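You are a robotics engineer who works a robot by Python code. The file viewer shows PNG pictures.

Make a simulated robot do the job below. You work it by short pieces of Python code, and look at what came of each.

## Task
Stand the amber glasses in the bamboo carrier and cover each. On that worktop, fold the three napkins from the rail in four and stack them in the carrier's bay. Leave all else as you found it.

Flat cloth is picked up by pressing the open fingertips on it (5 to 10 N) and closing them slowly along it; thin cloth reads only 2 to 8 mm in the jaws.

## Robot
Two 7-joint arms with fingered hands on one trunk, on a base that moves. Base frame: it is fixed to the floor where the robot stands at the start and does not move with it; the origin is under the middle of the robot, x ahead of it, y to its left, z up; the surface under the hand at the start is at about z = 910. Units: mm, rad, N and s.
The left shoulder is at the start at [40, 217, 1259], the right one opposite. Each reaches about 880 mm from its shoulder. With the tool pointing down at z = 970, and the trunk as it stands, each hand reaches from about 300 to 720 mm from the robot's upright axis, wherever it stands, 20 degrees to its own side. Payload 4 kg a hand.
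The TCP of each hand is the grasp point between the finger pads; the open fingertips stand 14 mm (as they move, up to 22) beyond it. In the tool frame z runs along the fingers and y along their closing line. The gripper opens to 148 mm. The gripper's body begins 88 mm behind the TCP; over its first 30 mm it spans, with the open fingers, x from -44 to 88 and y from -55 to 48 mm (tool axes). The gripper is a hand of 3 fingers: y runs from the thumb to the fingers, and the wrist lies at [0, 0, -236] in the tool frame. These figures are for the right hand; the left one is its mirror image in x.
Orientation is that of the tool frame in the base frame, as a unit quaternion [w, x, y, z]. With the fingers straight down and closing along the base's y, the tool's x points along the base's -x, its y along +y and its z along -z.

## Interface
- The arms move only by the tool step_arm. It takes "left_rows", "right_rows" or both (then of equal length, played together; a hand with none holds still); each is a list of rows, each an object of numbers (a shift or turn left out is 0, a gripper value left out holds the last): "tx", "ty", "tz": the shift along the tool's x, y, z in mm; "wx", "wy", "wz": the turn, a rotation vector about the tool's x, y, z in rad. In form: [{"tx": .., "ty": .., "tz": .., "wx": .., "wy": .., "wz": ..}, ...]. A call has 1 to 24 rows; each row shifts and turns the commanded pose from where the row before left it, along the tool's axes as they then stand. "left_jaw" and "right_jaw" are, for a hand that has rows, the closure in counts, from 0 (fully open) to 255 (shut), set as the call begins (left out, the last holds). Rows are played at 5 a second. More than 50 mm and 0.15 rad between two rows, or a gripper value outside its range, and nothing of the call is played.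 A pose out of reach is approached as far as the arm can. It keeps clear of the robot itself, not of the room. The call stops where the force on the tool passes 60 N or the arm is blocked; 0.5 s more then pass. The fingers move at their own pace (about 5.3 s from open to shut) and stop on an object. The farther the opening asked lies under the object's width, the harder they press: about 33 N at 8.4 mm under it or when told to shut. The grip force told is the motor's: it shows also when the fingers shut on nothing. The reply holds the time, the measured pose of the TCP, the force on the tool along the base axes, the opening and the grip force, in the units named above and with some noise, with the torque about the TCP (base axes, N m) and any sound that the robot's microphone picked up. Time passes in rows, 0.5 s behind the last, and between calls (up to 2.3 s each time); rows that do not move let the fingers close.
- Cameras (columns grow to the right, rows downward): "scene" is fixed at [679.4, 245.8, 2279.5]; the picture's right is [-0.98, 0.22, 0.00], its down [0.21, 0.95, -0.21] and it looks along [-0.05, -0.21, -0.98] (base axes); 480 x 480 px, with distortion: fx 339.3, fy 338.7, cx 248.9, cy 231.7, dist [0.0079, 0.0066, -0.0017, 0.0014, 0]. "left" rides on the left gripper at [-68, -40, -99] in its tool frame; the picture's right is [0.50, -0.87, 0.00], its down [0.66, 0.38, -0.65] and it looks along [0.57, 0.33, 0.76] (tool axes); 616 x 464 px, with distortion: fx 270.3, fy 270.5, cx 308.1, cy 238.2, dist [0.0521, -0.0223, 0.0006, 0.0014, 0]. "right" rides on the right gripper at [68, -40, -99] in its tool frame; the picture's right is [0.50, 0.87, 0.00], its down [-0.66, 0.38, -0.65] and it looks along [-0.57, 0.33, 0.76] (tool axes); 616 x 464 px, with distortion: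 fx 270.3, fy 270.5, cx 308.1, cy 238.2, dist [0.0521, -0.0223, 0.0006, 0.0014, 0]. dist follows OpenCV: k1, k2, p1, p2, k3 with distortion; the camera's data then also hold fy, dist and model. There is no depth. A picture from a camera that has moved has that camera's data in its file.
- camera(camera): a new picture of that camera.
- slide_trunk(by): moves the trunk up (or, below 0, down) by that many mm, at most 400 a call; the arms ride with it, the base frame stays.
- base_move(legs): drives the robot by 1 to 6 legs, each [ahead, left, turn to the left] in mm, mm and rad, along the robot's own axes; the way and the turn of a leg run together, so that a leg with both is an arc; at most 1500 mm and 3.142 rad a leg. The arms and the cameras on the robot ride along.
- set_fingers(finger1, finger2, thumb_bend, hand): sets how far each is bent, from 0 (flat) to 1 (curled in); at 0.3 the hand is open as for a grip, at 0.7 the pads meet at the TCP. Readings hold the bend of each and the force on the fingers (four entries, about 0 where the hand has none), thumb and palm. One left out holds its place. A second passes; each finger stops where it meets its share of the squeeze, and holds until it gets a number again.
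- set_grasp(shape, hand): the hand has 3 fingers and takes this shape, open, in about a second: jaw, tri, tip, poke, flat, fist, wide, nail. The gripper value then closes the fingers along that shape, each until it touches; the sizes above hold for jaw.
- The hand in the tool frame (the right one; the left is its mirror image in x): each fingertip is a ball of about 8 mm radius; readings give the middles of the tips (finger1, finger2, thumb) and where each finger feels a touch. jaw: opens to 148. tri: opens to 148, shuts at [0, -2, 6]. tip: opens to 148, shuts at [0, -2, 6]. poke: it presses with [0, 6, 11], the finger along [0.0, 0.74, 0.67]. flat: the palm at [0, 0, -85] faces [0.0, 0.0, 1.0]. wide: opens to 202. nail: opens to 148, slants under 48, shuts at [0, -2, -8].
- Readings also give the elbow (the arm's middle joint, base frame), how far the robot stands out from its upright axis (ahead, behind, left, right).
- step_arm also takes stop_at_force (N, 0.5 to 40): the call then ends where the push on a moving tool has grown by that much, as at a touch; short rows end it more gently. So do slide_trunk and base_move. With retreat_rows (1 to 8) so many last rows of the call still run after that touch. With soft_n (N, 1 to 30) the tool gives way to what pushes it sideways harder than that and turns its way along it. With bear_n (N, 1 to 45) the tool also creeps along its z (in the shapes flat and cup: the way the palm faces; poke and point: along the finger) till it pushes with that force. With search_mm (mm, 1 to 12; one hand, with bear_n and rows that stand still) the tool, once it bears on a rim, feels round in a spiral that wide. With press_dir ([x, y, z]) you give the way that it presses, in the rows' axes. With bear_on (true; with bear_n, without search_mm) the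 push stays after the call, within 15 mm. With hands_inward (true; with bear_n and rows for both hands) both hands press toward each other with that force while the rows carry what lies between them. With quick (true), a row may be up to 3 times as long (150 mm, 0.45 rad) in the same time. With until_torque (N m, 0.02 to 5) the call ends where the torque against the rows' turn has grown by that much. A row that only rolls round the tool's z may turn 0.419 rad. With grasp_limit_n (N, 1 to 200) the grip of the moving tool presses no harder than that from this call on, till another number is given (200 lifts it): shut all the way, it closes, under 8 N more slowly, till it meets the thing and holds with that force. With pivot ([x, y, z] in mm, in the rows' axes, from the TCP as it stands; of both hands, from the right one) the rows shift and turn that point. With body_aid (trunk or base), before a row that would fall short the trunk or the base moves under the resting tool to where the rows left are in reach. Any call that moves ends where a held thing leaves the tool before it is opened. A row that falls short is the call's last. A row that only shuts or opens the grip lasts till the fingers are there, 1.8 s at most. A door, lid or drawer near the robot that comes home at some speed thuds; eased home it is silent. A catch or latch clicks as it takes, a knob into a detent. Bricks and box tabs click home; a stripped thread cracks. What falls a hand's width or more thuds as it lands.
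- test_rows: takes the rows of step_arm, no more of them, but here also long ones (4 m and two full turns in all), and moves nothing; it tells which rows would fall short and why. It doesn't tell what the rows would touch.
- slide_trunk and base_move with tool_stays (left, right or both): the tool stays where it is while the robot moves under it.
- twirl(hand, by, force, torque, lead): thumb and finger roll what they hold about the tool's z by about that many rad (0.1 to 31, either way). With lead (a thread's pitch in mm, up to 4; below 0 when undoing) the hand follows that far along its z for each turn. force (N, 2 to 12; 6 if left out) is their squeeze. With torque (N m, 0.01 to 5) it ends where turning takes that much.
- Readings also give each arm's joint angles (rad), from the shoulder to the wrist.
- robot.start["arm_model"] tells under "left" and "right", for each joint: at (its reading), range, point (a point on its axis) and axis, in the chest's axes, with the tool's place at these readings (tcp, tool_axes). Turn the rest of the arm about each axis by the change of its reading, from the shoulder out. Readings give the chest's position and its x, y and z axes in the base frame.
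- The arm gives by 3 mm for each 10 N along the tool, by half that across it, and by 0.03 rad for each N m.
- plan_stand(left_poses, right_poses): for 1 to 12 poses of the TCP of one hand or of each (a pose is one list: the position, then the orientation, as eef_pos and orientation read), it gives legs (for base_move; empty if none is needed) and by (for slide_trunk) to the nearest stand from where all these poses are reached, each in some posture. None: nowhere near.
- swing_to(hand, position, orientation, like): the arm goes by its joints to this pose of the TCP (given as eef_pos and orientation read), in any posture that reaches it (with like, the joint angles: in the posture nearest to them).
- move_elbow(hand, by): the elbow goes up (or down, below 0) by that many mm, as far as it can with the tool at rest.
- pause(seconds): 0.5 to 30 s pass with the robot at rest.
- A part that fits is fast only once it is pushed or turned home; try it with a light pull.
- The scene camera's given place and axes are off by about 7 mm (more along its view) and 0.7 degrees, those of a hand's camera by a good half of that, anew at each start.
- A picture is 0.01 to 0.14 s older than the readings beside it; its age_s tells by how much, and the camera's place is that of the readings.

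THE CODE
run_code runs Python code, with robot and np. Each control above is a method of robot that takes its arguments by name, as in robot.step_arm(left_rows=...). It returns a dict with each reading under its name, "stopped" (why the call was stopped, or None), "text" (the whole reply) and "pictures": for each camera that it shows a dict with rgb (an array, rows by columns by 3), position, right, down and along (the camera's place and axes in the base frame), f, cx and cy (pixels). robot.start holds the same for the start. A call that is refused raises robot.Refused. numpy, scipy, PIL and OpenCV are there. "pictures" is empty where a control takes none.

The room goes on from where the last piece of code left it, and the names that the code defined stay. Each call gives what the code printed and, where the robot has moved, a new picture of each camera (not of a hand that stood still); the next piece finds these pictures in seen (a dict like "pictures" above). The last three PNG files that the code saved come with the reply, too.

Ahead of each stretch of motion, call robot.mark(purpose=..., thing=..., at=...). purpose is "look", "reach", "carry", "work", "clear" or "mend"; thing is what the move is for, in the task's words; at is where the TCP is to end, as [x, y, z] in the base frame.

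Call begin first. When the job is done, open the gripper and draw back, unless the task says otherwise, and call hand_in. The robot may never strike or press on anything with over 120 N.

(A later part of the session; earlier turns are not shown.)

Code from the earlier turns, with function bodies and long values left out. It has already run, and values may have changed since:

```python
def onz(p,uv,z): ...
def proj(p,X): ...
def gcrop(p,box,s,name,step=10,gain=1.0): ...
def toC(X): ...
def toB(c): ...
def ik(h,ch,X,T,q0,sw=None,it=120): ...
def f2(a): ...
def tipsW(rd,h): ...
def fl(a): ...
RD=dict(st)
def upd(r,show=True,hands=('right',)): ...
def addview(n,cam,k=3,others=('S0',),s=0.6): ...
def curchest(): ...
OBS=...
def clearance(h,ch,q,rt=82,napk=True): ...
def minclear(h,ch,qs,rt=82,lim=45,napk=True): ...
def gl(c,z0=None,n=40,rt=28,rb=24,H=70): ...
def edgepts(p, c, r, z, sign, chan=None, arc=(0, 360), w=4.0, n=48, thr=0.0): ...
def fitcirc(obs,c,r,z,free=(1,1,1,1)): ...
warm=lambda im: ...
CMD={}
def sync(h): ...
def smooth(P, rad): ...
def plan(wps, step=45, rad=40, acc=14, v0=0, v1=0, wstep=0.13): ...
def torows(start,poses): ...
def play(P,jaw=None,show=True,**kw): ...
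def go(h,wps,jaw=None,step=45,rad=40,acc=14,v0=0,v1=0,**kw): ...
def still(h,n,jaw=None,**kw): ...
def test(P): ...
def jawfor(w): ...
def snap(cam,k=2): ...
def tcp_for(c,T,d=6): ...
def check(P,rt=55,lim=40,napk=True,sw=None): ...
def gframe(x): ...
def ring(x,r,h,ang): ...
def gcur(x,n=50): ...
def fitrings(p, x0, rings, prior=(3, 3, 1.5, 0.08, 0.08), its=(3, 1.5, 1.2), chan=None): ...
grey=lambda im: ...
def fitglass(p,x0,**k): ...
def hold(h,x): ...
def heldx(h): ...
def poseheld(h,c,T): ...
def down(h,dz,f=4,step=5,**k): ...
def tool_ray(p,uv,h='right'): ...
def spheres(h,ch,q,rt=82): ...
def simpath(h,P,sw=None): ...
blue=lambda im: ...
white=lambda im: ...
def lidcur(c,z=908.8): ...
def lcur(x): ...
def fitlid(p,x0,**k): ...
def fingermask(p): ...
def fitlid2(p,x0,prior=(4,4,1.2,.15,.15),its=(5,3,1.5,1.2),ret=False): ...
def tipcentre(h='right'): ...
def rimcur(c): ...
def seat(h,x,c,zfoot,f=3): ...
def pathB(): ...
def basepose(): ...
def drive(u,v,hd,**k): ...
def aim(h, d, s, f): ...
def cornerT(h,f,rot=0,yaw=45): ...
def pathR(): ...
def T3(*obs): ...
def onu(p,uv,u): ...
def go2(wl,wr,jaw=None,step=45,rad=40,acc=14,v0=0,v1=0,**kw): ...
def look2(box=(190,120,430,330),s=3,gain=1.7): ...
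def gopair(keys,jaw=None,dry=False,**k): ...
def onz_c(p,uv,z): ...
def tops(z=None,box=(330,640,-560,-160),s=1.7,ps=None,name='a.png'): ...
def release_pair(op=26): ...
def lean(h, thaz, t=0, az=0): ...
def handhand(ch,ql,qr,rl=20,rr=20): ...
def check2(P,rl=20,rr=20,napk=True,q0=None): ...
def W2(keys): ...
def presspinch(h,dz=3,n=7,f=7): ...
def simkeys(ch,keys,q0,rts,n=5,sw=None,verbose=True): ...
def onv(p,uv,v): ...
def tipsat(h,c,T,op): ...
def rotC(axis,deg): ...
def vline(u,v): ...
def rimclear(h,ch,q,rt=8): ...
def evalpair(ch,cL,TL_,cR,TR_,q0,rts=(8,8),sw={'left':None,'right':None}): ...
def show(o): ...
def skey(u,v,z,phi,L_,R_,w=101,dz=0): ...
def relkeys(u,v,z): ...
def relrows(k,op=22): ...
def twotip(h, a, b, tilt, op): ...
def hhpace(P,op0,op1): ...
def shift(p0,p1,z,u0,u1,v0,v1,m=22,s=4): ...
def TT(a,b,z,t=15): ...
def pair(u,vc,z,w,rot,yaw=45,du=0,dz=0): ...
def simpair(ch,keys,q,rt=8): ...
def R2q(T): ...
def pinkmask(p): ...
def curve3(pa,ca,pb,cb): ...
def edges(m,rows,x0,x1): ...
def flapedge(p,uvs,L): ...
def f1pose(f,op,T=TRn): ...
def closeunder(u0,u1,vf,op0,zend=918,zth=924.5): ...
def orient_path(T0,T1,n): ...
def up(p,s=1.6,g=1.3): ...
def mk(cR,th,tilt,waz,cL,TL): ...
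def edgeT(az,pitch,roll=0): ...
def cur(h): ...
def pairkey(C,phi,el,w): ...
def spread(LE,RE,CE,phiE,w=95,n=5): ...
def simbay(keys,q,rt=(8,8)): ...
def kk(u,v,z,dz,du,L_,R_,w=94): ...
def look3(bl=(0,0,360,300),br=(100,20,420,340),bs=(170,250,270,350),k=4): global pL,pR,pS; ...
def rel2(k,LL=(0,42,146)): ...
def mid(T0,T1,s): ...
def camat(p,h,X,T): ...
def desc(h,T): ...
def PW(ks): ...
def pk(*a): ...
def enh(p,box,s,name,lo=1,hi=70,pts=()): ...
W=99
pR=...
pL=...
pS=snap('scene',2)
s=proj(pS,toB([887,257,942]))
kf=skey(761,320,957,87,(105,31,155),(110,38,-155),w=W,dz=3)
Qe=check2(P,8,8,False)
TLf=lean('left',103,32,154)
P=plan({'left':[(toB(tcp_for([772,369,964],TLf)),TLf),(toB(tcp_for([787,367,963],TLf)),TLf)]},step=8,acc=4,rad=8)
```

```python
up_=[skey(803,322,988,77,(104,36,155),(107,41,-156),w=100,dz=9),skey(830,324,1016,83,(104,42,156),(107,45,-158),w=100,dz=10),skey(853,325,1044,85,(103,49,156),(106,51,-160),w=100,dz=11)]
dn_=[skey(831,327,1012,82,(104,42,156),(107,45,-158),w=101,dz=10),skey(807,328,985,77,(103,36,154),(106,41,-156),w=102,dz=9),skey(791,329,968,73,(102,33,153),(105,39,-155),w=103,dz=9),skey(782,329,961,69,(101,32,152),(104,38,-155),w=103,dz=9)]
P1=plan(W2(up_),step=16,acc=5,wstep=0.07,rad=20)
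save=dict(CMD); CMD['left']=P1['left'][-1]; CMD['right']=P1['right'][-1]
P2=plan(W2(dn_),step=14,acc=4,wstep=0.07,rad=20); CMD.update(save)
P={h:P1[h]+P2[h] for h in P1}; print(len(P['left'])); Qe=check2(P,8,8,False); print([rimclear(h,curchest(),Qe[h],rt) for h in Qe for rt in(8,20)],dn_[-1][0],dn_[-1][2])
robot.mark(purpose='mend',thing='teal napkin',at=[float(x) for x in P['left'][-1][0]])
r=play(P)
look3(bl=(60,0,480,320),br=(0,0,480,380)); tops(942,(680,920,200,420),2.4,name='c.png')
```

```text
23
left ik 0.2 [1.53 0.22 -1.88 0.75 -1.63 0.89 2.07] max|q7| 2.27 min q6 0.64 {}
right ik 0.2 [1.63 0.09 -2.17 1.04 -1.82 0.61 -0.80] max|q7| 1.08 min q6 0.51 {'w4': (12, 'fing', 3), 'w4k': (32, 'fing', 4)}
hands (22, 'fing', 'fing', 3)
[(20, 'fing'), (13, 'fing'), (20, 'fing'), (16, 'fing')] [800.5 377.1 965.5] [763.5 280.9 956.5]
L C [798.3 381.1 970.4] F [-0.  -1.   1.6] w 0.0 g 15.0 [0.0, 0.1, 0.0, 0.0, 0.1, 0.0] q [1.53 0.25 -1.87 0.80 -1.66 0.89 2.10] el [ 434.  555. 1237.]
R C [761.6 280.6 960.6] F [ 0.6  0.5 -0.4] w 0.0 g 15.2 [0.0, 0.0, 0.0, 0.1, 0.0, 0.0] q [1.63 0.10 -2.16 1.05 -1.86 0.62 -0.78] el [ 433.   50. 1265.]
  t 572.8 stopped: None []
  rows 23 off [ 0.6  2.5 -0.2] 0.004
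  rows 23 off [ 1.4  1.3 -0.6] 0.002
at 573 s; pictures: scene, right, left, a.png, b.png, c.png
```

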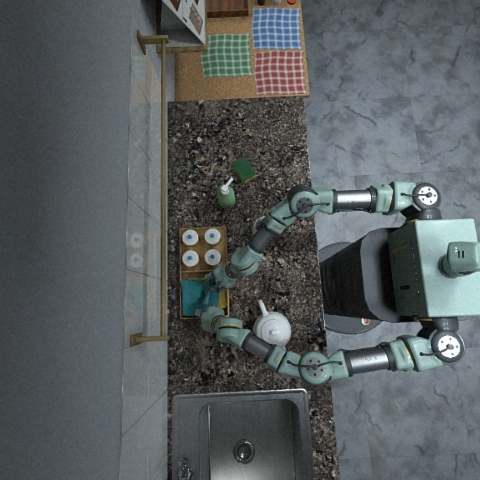

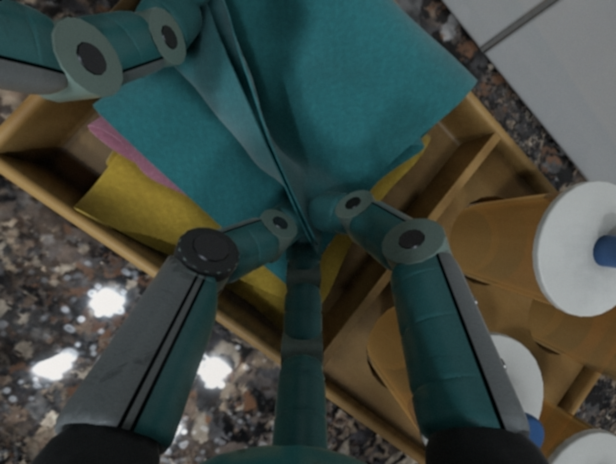

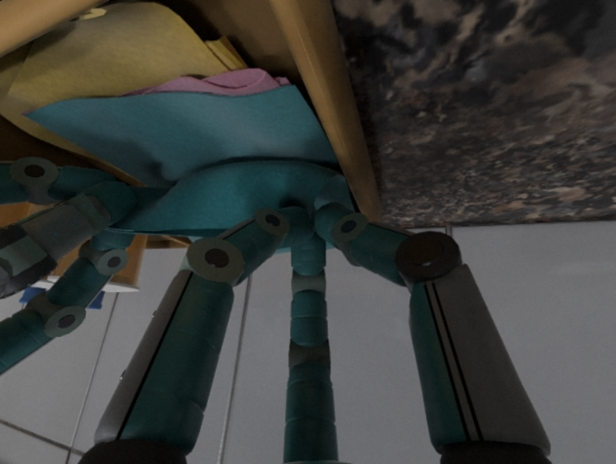

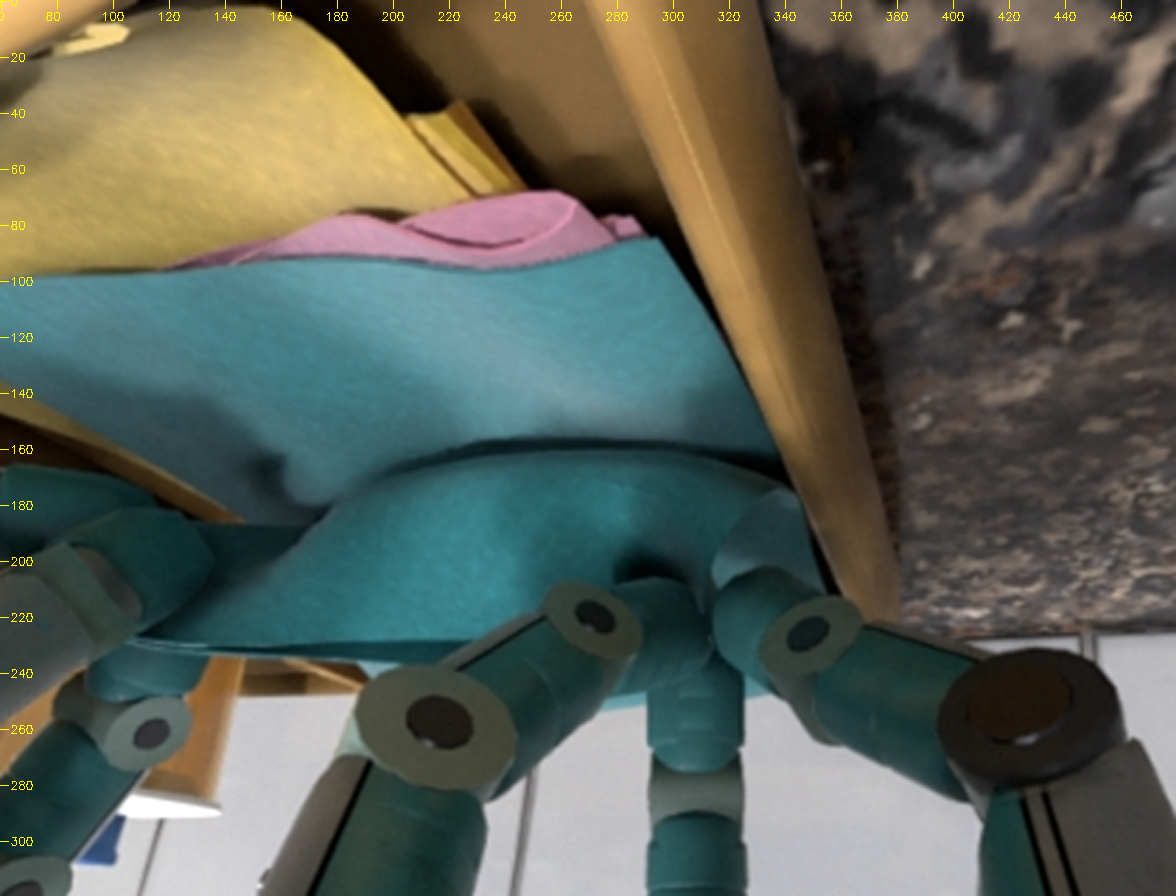

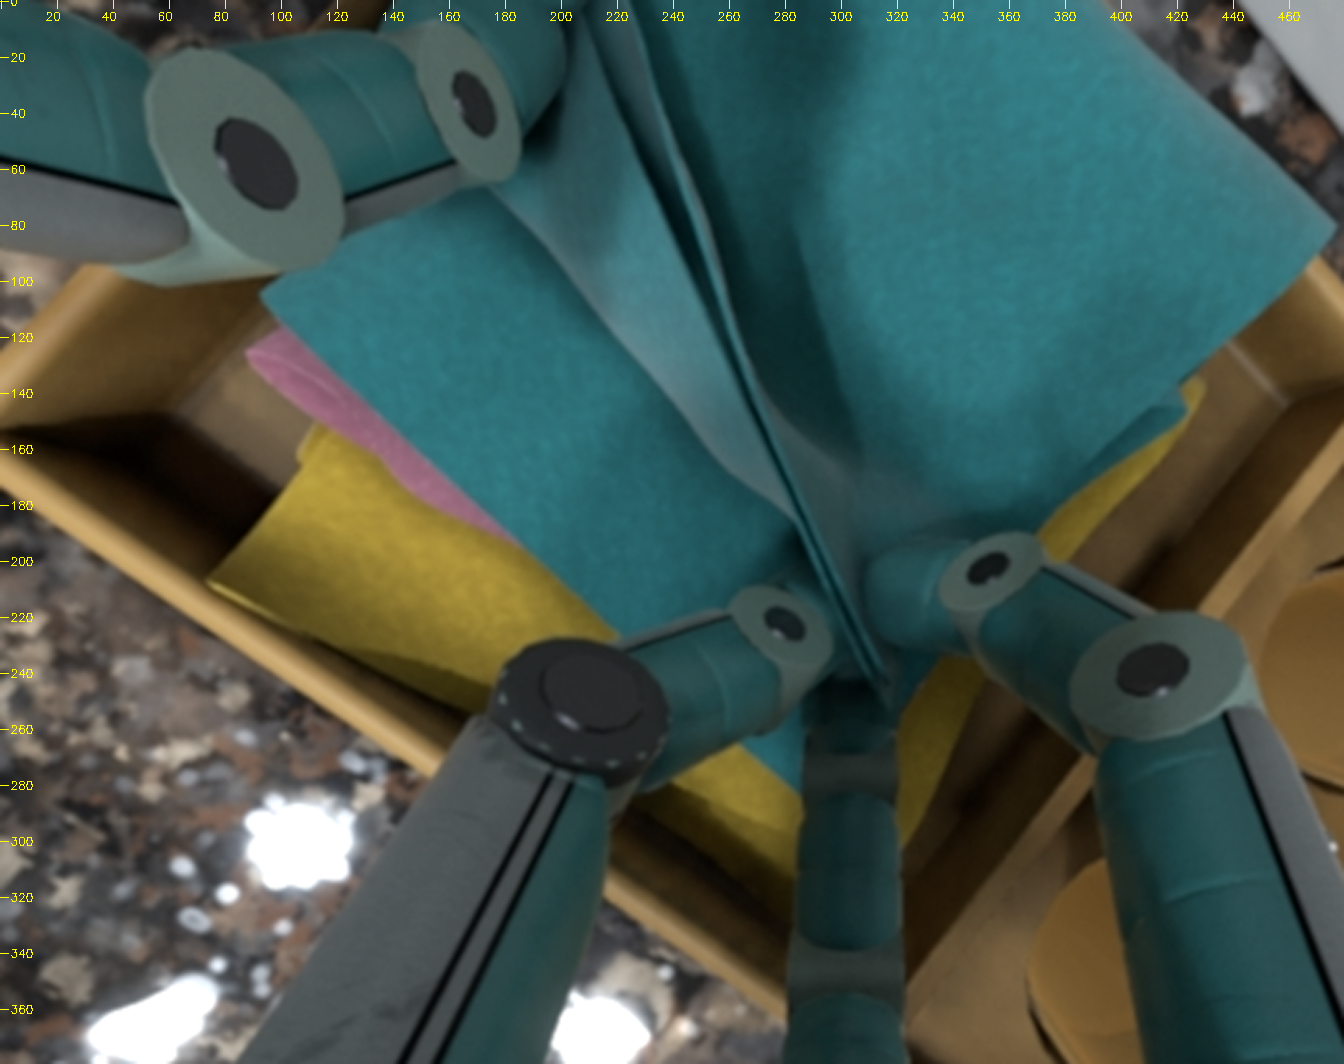

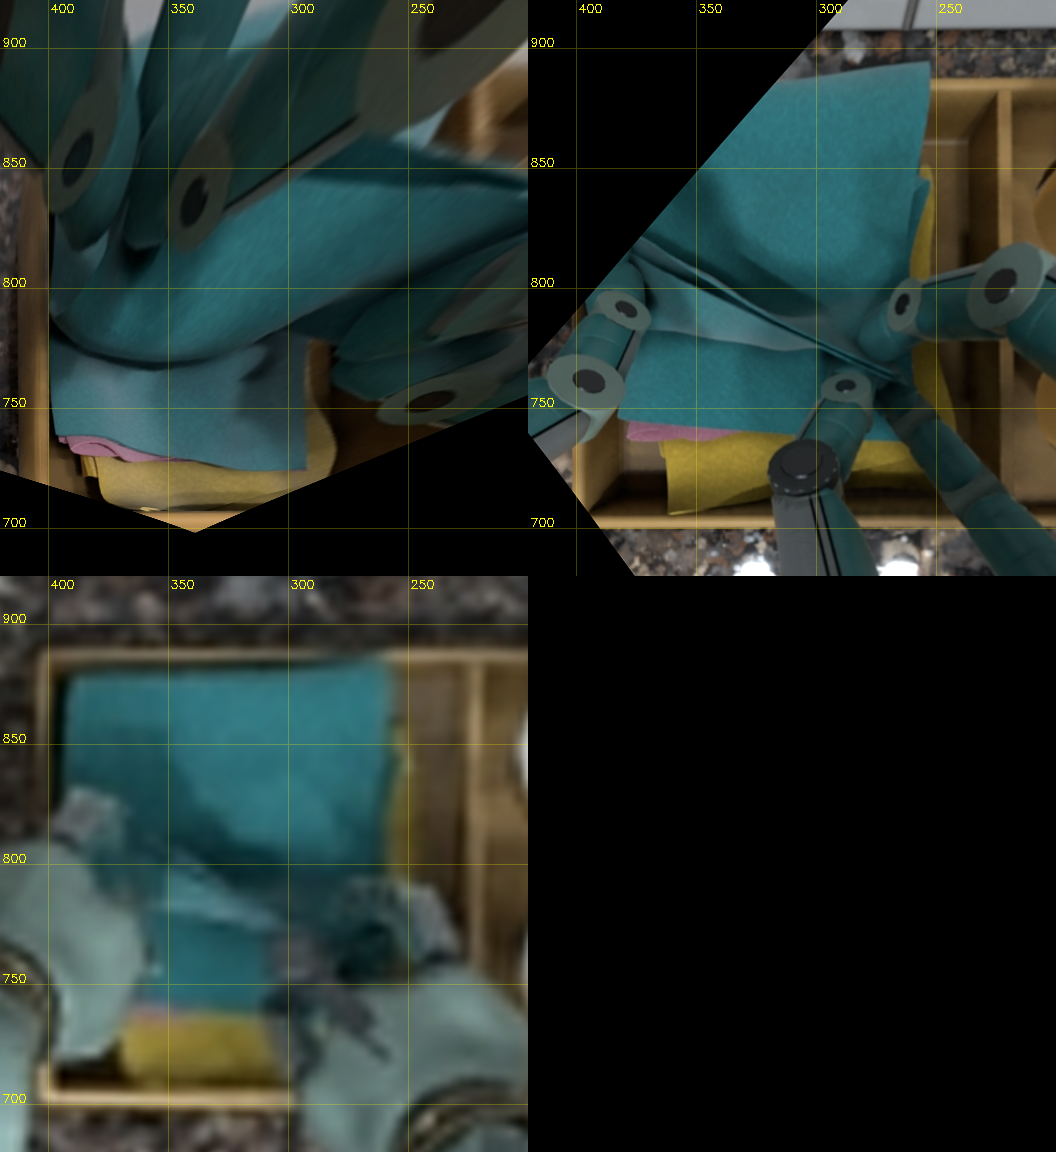

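```python
print(dn_[-1])
look3()
tops(942,(680,920,200,420),2.4,name='c.png')
```

```text
(array([800.5, 377.1, 965.5]), array([[ 0.9, -0.1,  0.4],
       [ 0.1, -0.9, -0.3],
       [ 0.4,  0.3, -0.8]]), array([763.5, 280.9, 956.5]), array([[ 0.8,  0.1,  0.6],
       [ 0. , -1. ,  0.2],
       [ 0.6, -0.1, -0.8]]))
at 573 s; pictures: a.png, b.png, c.png
```

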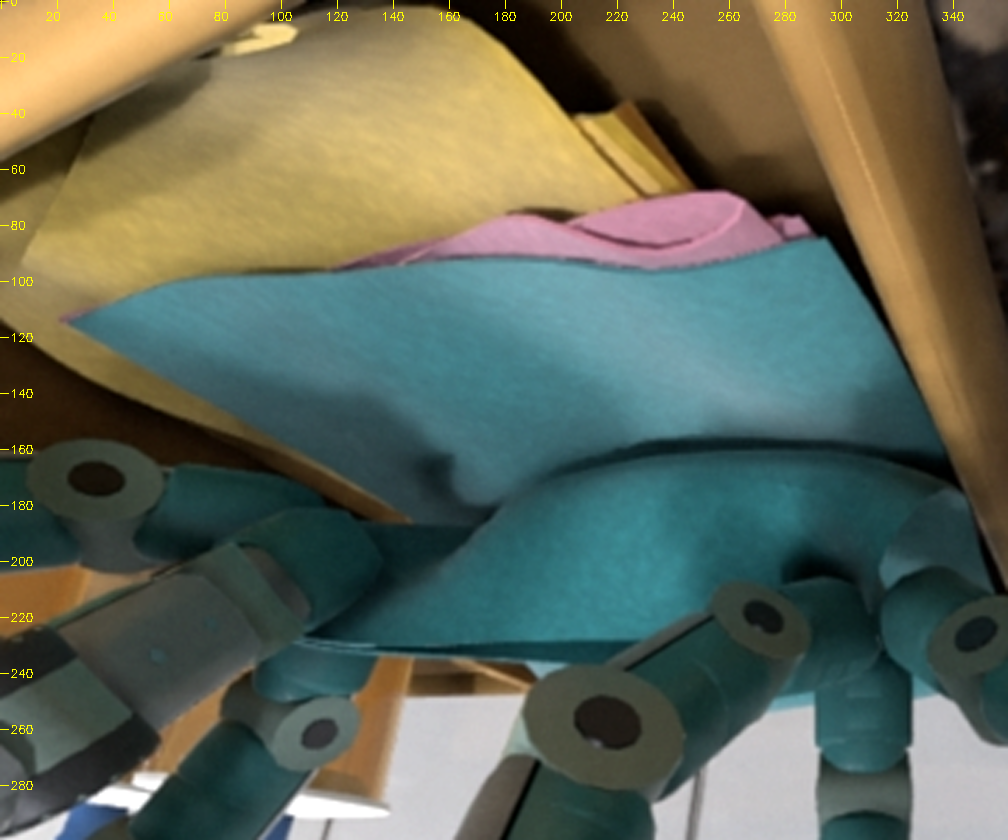

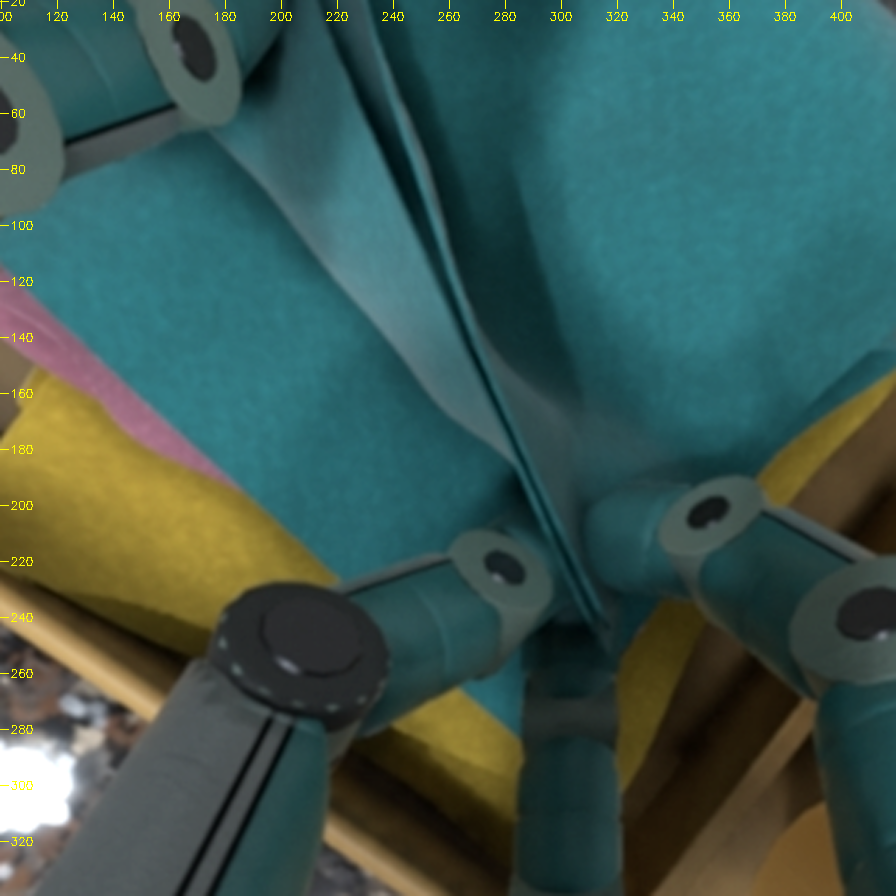

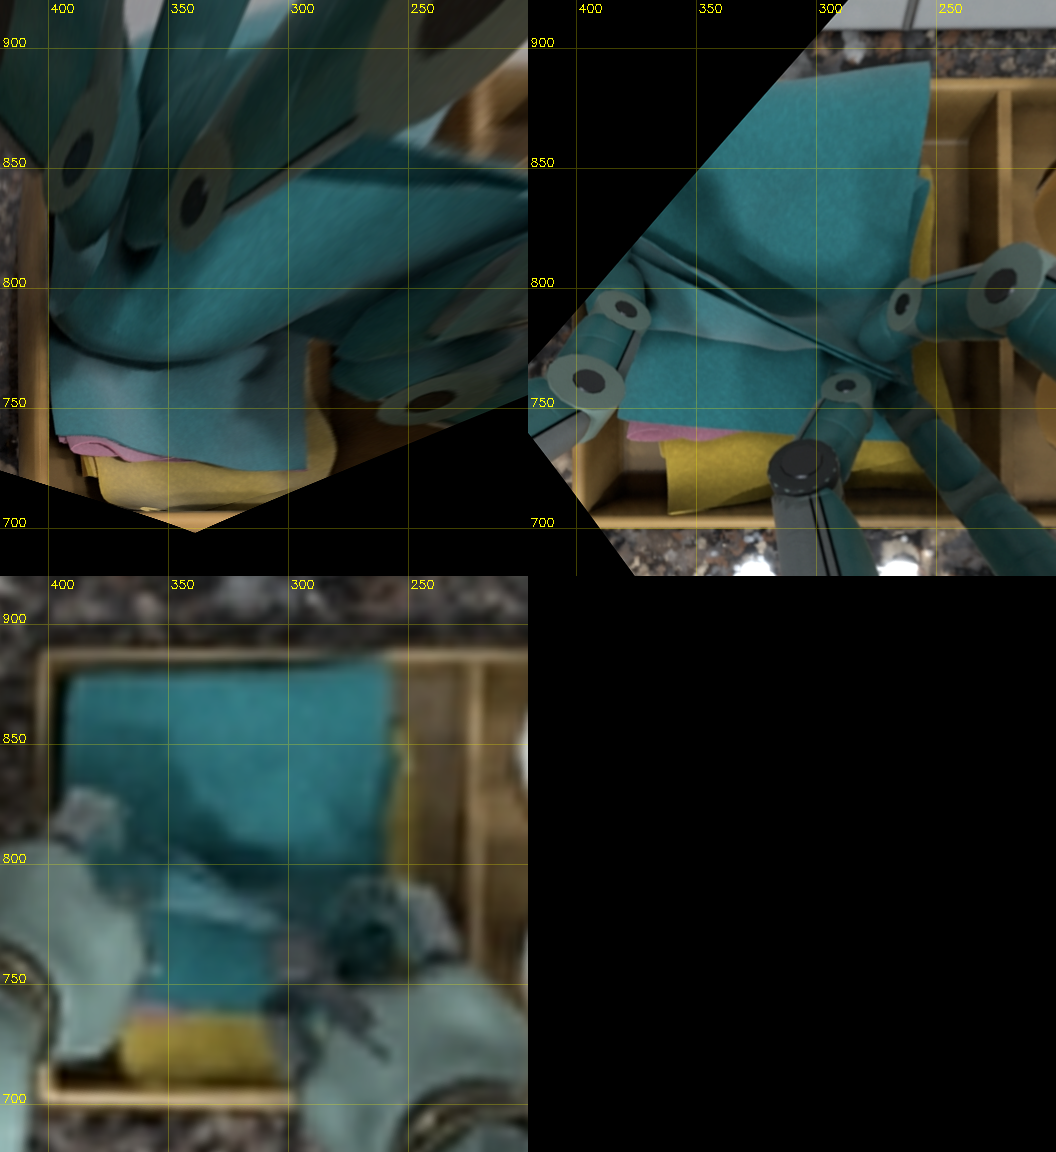

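```python
k0=dn_[-1]
k1=(k0[0],k0[1],k0[2]+[-3.5,-0.5,0],k0[3]); k2=(k0[0],k0[1],k0[2]+[-7,-1,-0.5],k0[3])
Pa=W2([k1,k2]); q=check2(Pa,8,8,False)
ch=curchest()
for h in q: print(h,rimclear(h,ch,q[h],8))
def rel3(k):
    cL,TL_,cR,TR_=k; out=[]
    for (a,b,c),(d,e,f) in zip([(0,0,0.5),(-1,0,1.5),(-4,1,4),(-10,2,9),(-17,4,18),(-23,6,31),(-27,8,49),(-29,10,68),(-30,12,84),(-30,12,92)],
                               [(0,0,1),(0,0,2),(-2,0,4),(-8,-2,8),(-14,-3,16),(-20,-4,29),(-24,-5,47),(-25,-6,66),(-25,-6,82),(-25,-6,90)]):
        out.append((cL+[a,b,c],TL_,cR+[d,e,f],TR_))
    return W2(out)
Pb=rel3(k2); q2=check2(Pb,20,20,False,q)
for h in ('left','right'):
    qq=q[h]; o=[]
    for X,T in Pb[h]:
        qq,e,_,_=ik(h,ch,X,T,qq,None,60); o.append(rimclear(h,ch,qq,20))
    print(h,o)
print(RD['left_opening'] if 'left_opening' in RD else [k for k in RD])
```

```text
left ik 0.0 [1.52 0.22 -1.87 0.75 -1.64 0.90 2.07] max|q7| 2.07 min q6 0.9 {}
right ik 0.1 [1.64 0.11 -2.17 1.09 -1.89 0.61 -0.74] max|q7| 0.77 min q6 0.61 {'w4': (34, 'fing', 0)}
hands (28, 'fing', 'fing', 0)
left (20, 'fing')
right (19, 'fing')
left ik 0.1 [1.73 0.37 -1.91 1.08 -1.70 0.99 2.24] max|q7| 2.27 min q6 0.89 {}
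right ik 0.2 [1.84 0.19 -2.16 1.33 -1.88 0.72 -0.68] max|q7| 0.74 min q6 0.61 {'w4': (35, 'fing', 0)}
hands (19, 'fing', 'fing', 0)
left [(13, 'fing'), (14, 'fing'), (17, 'fing'), (22, 'fing'), (31, 'fing'), (44, 'fing'), (62, 'fing'), (81, 'fing'), (97, 'fing'), (105, 'fing')]
right [(17, 'fing'), (18, 'fing'), (19, 'fing'), (19, 'fing'), (24, 'fing'), (31, 'fing'), (47, 'fing'), (65, 'fing'), (81, 'fing'), (89, 'fing')]
['stopped', 'text', 'clock', 'left_eef_pos', 'left_orientation', 'left_force', 'left_moment', 'left_gripper_width', 'left_finger_force', 'left_shape', 'left_bend', 'left_finger forces', 'left_fingertips', 'left_joint angles', 'left_elbow', 'right_eef_pos', 'right_orientation', 'right_force', 'right_moment', 'right_gripper_width', 'right_finger_force', 'right_shape', 'right_bend', 'right_finger forces', 'right_fingertips', 'right_joint angles', 'right_elbow', 'trunk travel left (down, up)', 'robot x, y, heading', 'stands out', 'chest position', 'chest axes', 'pictures', 'arm_model', "right joints allow a turn about the tool's z of", 'left_mean force', 'right_mean force', 'right_touch', 'stopped in row 6 (right hand)', "left joints allow a turn about the tool's z of", 'stopped in row 4 (left hand)', 'stopped in row 3 (right hand)', 'left_touch']
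at 573 s; pictures: none, as the robot has not moved
```

```python
robot.mark(purpose='work',thing='teal napkin',at=[float(x) for x in Pa['right'][-1][0]])
play(Pa)
robot.mark(purpose='clear',thing='teal napkin',at=[float(x) for x in Pb['right'][-1][0]])
play(Pb,jaw=jawfor(23))
look3()
tops(942,(680,920,200,420),2.4,name='c.png')
```

```text
L C [798.2 380.6 970.8] F [-0.3 -1.8  1.5] w 0.0 g 15.5 [0.0, 0.1, 0.0, 0.0, 0.1, 0.0] q [1.53 0.25 -1.87 0.80 -1.66 0.89 2.10] el [ 434.  555. 1237.]
R C [754.  280.1 959.4] F [ 1.   1.3 -1. ] w 0.0 g 15.4 [0.1, 0.1, 0.0, 0.1, 0.1, 0.1] q [1.64 0.11 -2.17 1.10 -1.91 0.61 -0.70] el [ 433.   45. 1269.]
  t 573.8 stopped: None []
  rows 2 off [0.5 2.  0.2] 0.004
  rows 2 off [ 0.8  1.7 -1.3] 0.003
L C [ 768.3  393.2 1062.4] F [-0.  -0.9  0.8] w 23.4 g 0.1 [0.0, 0.0, 0.1, 0.0, 0.0, 0.0] q [1.74 0.39 -1.91 1.11 -1.72 0.99 2.26] el [ 420.  604. 1307.]
R C [ 727.4  273.4 1050.5] F [ 0.3  0.2 -0.7] w 23.8 g 0.1 [0.0, 0.0, 0.0, 0.0, 0.0, 0.0] q [1.86 0.18 -2.18 1.35 -1.89 0.71 -0.65] el [ 419.   17. 1347.]
  t 577.0 stopped: None []
  rows 10 off [ 0.7  2.6 -0.2] 0.006
  rows 10 off [-0.8  1.1 -0.2] 0.003
at 577 s; pictures: scene, right, left, a.png, b.png, c.png
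```

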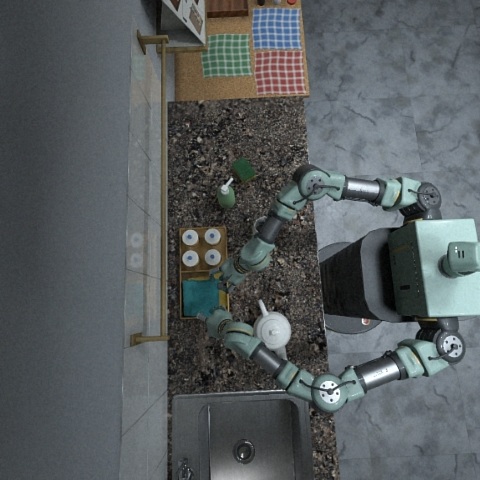

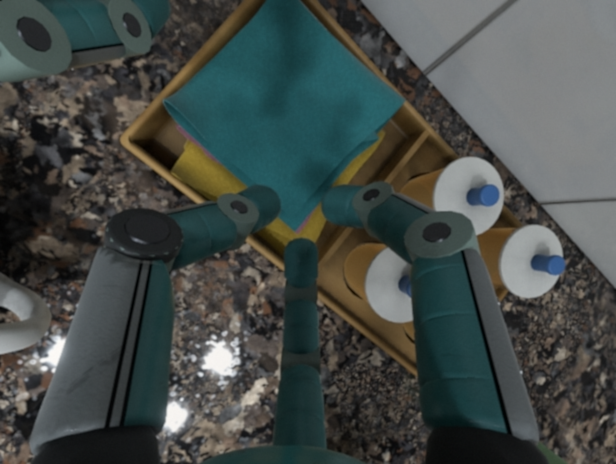

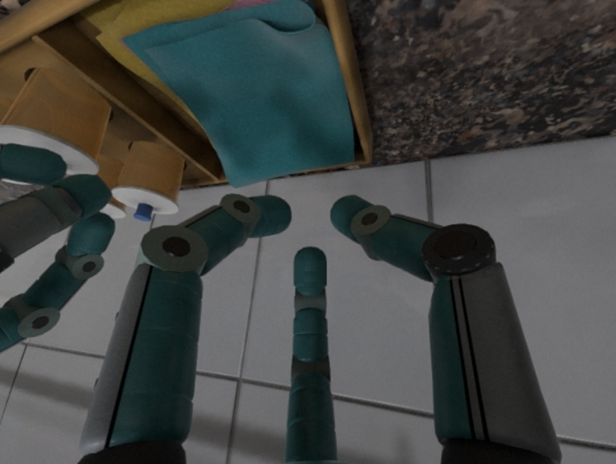

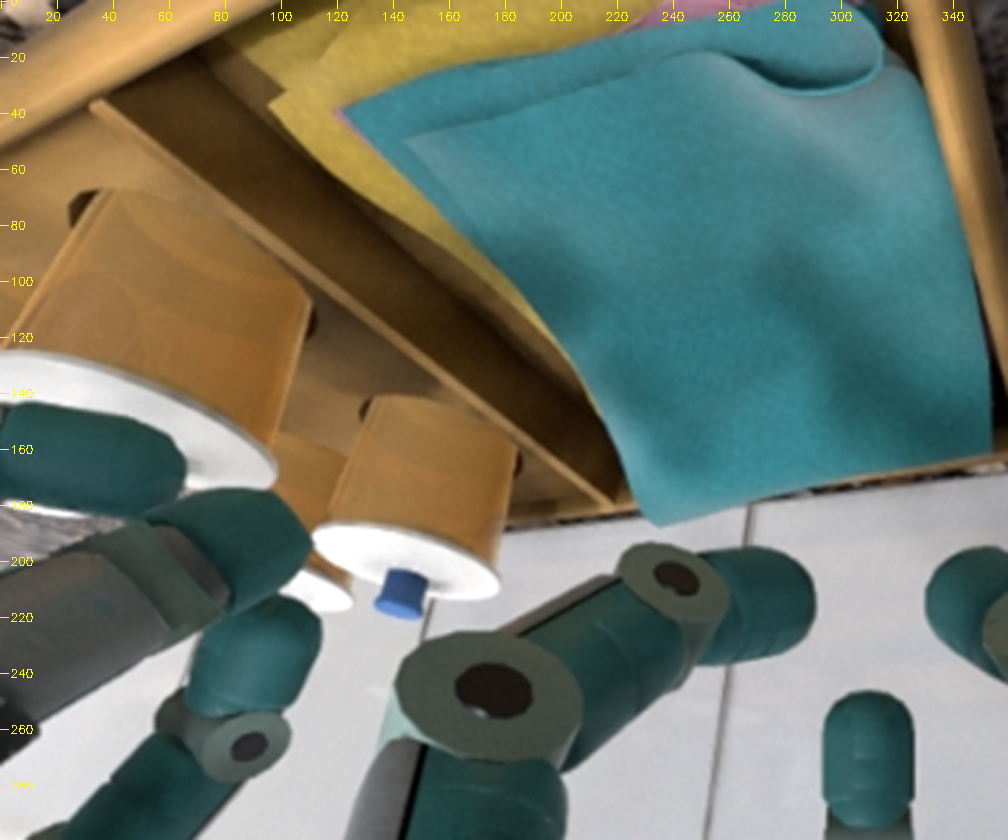

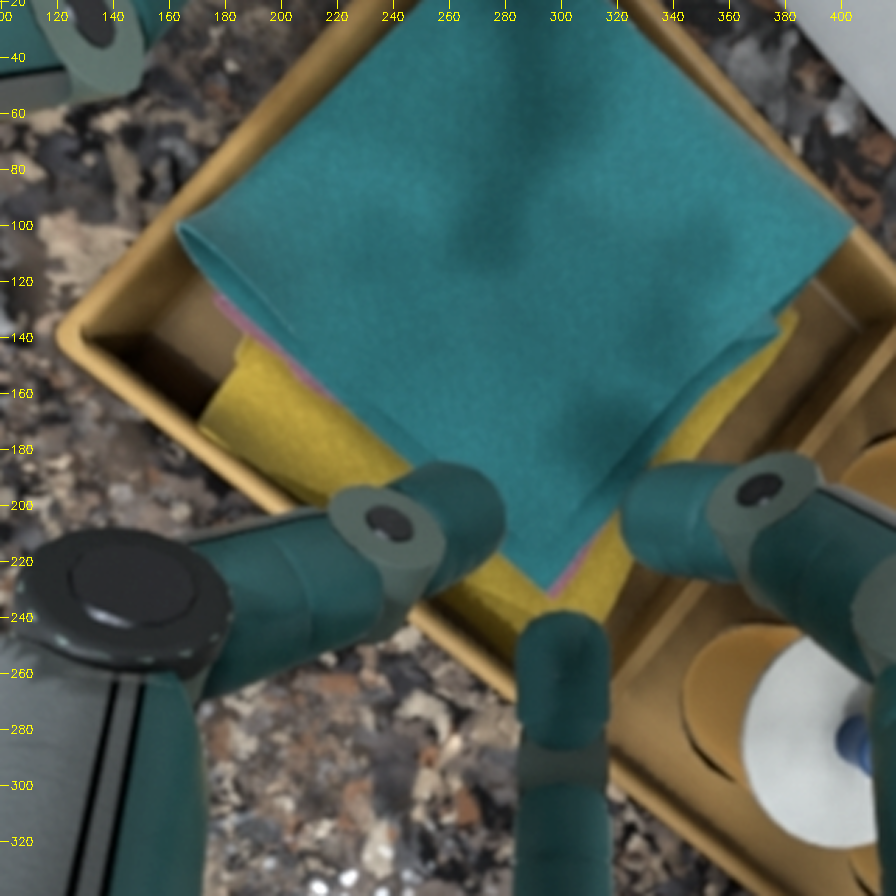

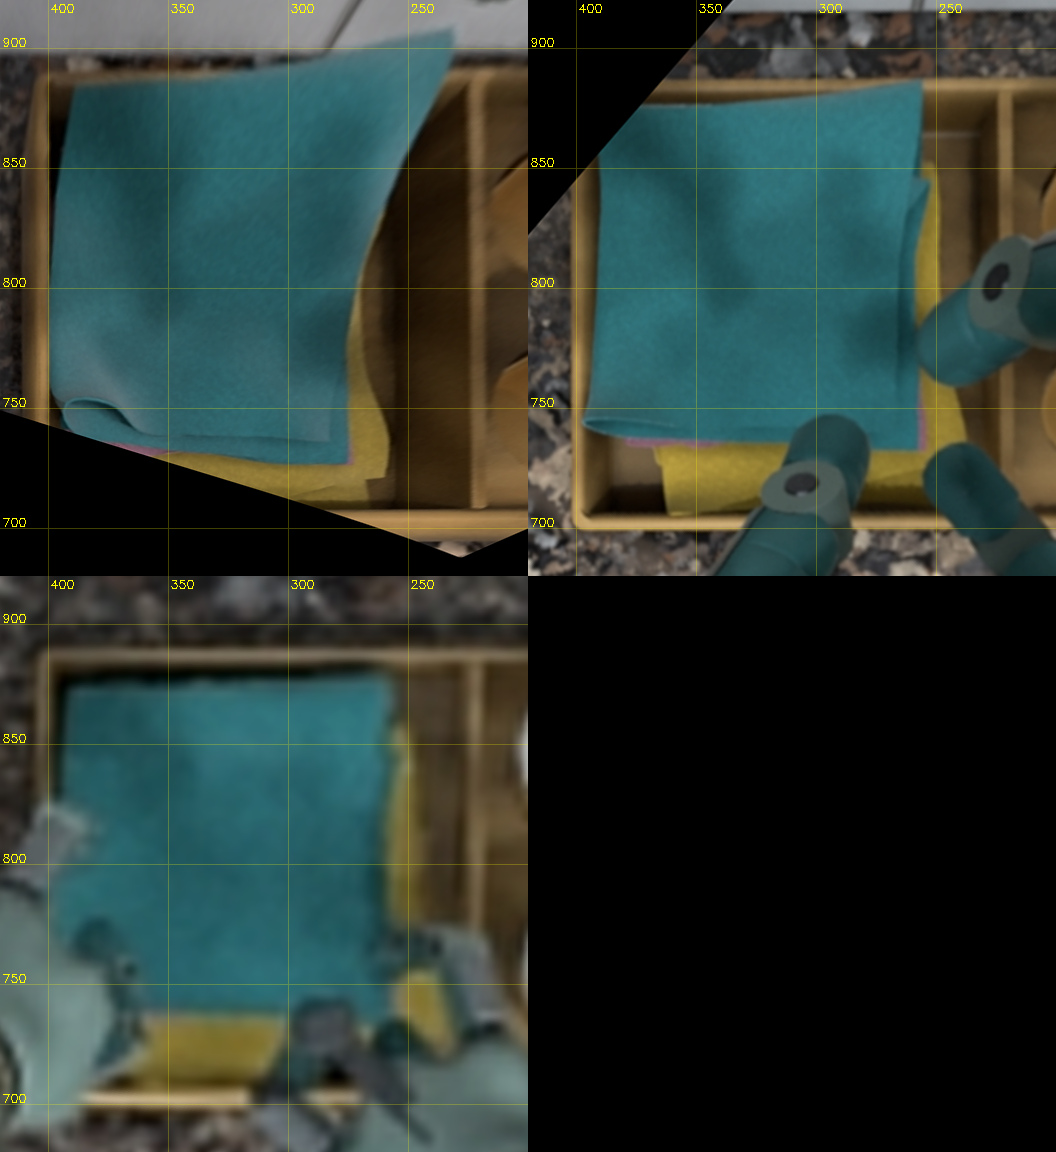

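```python
print(OBS)
gcrop(pL,(100,0,400,220),3.6,'a.png',gain=1.8,step=20); gcrop(pR,(130,0,450,260),3.4,'b.png',gain=1.5,step=20); gcrop(pS,(165,215,305,365),7,'c.png',gain=1.5)
```

```text
{'soap': (696, -72, 33, 1035), 'pump': (696, -72, 16, 1078), 'nozzle': (672, -100, 12, 1078), 'jug': (557, 50, 40, 1005), 'jugh': (575, 100, 15, 1000), 'sponge': (619, -202, 55, 938), 'w3': (839.2, 175.9, 32, 991), 'w1': (839.3, 93.7, 32, 991), 'w2': (753.7, 93.5, 32, 991), 'w4': (753.5, 175.8, 32, 991), 'teapot': (540, 467, 68, 1032), 'teaknob': (540, 467, 13, 1058), 'th1': (577, 356, 10, 1016), 'th2': (572, 373, 10, 1022), 'th3': (567, 390, 10, 1022), 'th4': (562, 405, 10, 1022), 'spout': (500, 570, 25, 1035), 'w1k': (839.3, 93.7, 10, 1006), 'w2k': (753.7, 93.5, 10, 1006), 'w3k': (839.2, 175.9, 10, 1006), 'w4k': (753.5, 175.8, 10, 1006)}
at 577 s; pictures: a.png, b.png, c.png
```

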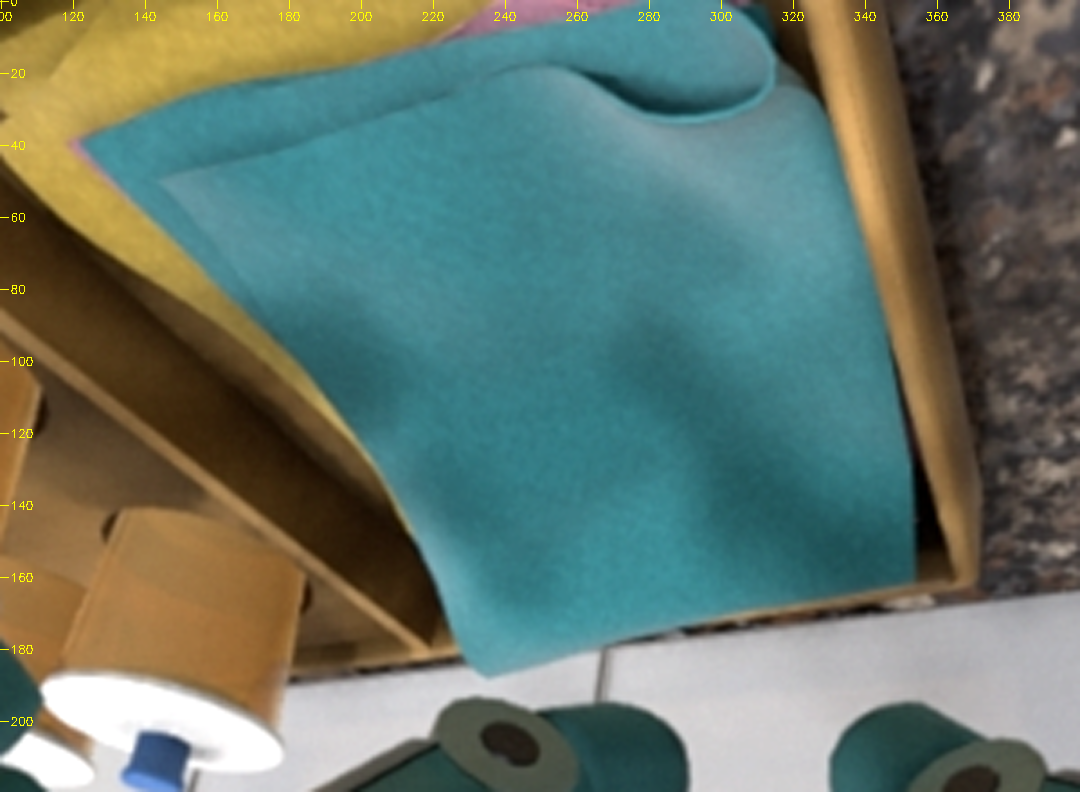

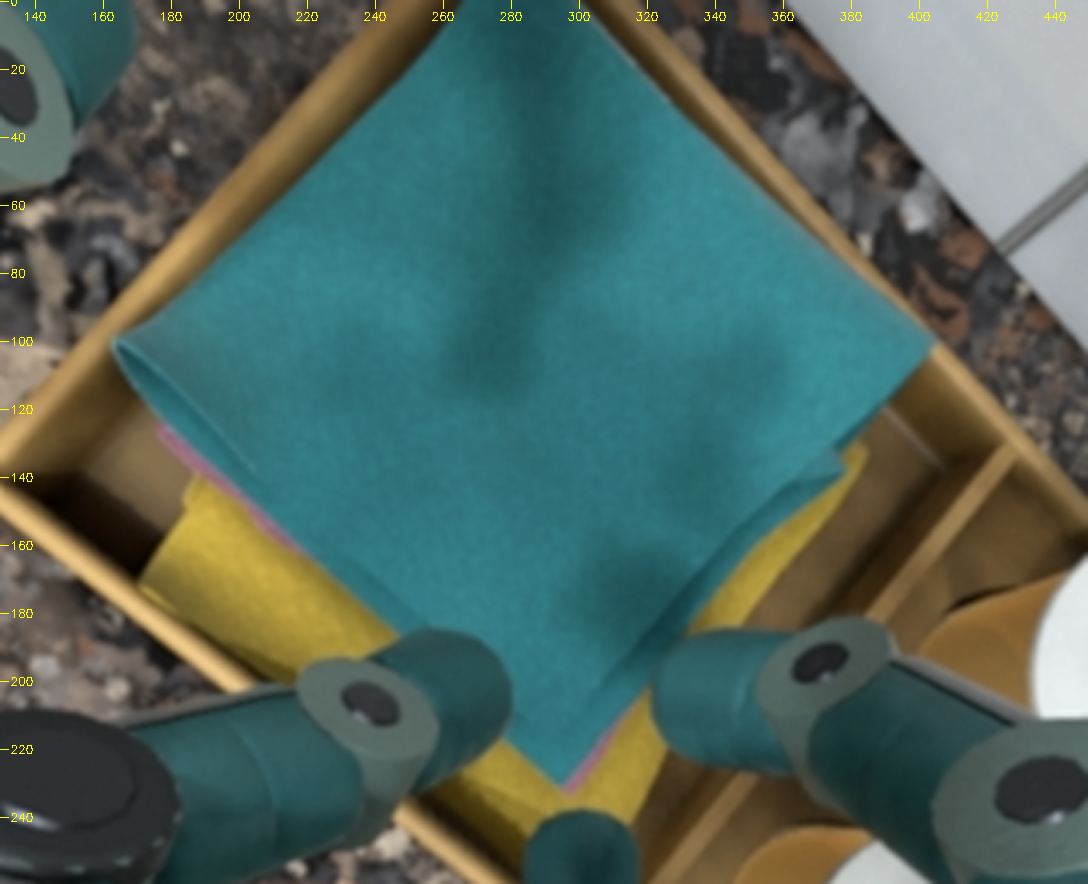

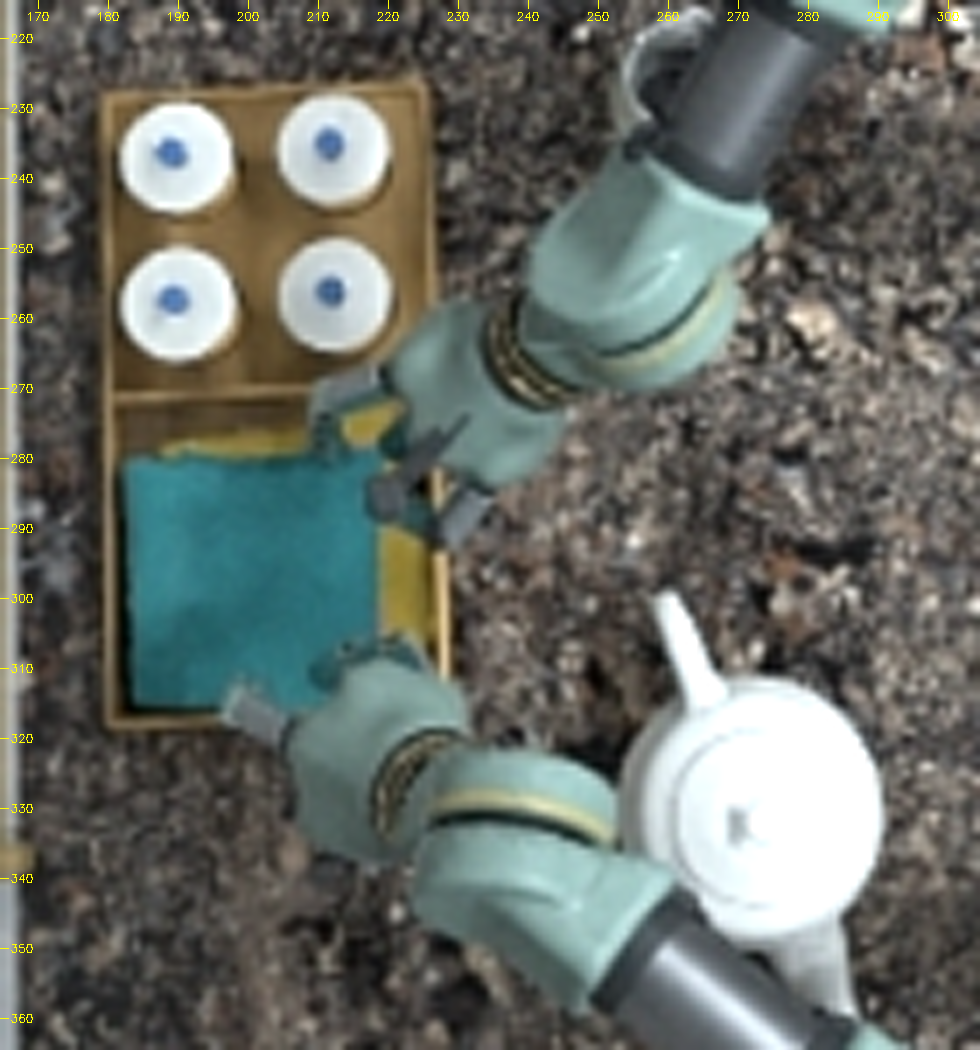

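```python
print('far right'); T3((pL,(234,187)),(pR,(404,101)),(pS,(182.5,280)))
print('near right lower'); T3((pL,(122,40)),(pR,(295,231)))
print('near left loop'); T3((pL,(314,22)),(pR,(164,101)))
cL,TL_=cur('left'); cR,TR_=cur('right'); print(cL,cR, RD['left_shape'],RD['right_shape'],RD['left_joint angles'],RD['right_joint angles'])
for wl,wr in [([(cL+[-30,45,45],TL_),(np.array([640,520,1170.]),lean('left',120,25,165))],[(cR+[-30,-40,45],TR_),(np.array([620,130,1160.]),lean('right',104,25,-160))]),
              ([(cL+[-25,50,45],TL_),(np.array([650,520,1180.]),TL_)],[(cR+[-30,-45,45],TR_),(np.array([620,130,1160.]),TR_)])]:
    P=plan({'left':[(toB(c),T) for c,T in wl],'right':[(toB(c),T) for c,T in wr]},40,40,12)
    print(len(P['left'])); check2(P,82,82,False); check2(P,40,40,False)
```

```text
far right
[872.9 258.5 961.3] [1.  1.6 0.9]
near right lower
[735.2 254.6 922.8] [1.3 1.3]
near left loop
[744.6 393.9 950. ] [2. 2.]
[ 770.5  389.1 1057.5] [ 731.5  273.9 1046. ] jaw jaw [1.737, 0.386, -1.909, 1.112, -1.721, 0.99, 2.262] [1.862, 0.183, -2.178, 1.347, -1.888, 0.709, -0.649]
9
left ik 0.0 [2.12 0.75 -2.03 1.64 -1.80 1.32 2.59] max|q7| 2.59 min q6 1.0 {}
right ik 0.1 [2.24 0.52 -2.23 1.71 -1.58 1.04 -1.06] max|q7| 1.06 min q6 0.71 {}
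hands (-12, 'fing', 'fing', 0)
left ik 0.0 [2.12 0.75 -2.03 1.64 -1.80 1.32 2.59] max|q7| 2.59 min q6 1.0 {}
right ik 0.1 [2.24 0.52 -2.23 1.71 -1.58 1.04 -1.06] max|q7| 1.06 min q6 0.71 {}
hands (24, 'fing', 'fing', 0)
9
left ik 0.1 [2.08 0.83 -1.96 1.64 -1.73 1.19 2.24] max|q7| 2.27 min q6 1.0 {}
right ik 0.1 [2.24 0.64 -2.25 1.91 -1.87 0.80 -0.71] max|q7| 0.71 min q6 0.71 {}
hands (-12, 'fing', 'fing', 0)
left ik 0.1 [2.08 0.83 -1.96 1.64 -1.73 1.19 2.24] max|q7| 2.27 min q6 1.0 {}
right ik 0.1 [2.24 0.64 -2.25 1.91 -1.87 0.80 -0.71] max|q7| 0.71 min q6 0.71 {}
hands (25, 'fing', 'fing', 0)
at 577 s; pictures: none, as the robot has not moved
```

```python
wl,wr=[(cL+[-25,50,45],TL_),(np.array([640,530,1190.]),TL_)],[(cR+[-30,-45,45],TR_),(np.array([610,120,1170.]),TR_)]
P=plan({'left':[(toB(c),T) for c,T in wl],'right':[(toB(c),T) for c,T in wr]},32,40,9)
print(len(P['left'])); check2(P,40,40,False)
P2={h:P[h][3:] for h in P}; check2(P2,82,82,False)
robot.mark(purpose='clear',thing='bamboo carrier',at=[float(x) for x in P['right'][-1][0]])
play(P,jaw=0)
pL=snap('left',4); pR=snap('right',4); pS=snap('scene',6)
gcrop(pS,(165,215,305,365),7,'c.png',gain=1.5)
gcrop(pR,(100,0,500,300),2.6,'b.png',gain=1.5,step=20)
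gcrop(pS,(120,0,360,480),2.4,'a.png',gain=1.4,step=20)
```

```text
11
left ik 0.1 [2.11 0.87 -1.96 1.67 -1.73 1.22 2.22] max|q7| 2.26 min q6 1.0 {}
right ik 0.1 [2.27 0.68 -2.25 1.94 -1.85 0.82 -0.74] max|q7| 0.74 min q6 0.71 {}
hands (23, 'fing', 'fing', 0)
left ik 0.1 [2.11 0.87 -1.96 1.67 -1.73 1.21 2.22] max|q7| 2.26 min q6 1.04 {}
right ik 0.1 [2.27 0.68 -2.26 1.94 -1.85 0.81 -0.74] max|q7| 0.74 min q6 0.73 {}
hands (58, 'fing', 'fing', 0)
L C [ 639.4  531.7 1190.1] F [ 0.2 -0.8  1. ] w 146.6 g 0.1 [0.1, 0.0, 0.0, 0.0, 0.0, 0.0] q [2.12 0.88 -1.97 1.68 -1.73 1.21 2.23] el [ 299.  758. 1383.]
R C [ 609.7  121.9 1170. ] F [ 0.3 -0.   0. ] w 148.0 g 0.1 [0.1, 0.0, 0.0, 0.1, 0.0, 0.0] q [2.24 0.69 -2.19 1.95 -1.90 0.88 -0.74] el [ 307. -154. 1430.]
  t 580.5 stopped: None []
  rows 11 off [-0.6  1.7  0.1] 0.004
  rows 11 off [-0.3  1.9  0. ] 0.001
at 581 s; pictures: scene, right, left, c.png, b.png, a.png
```

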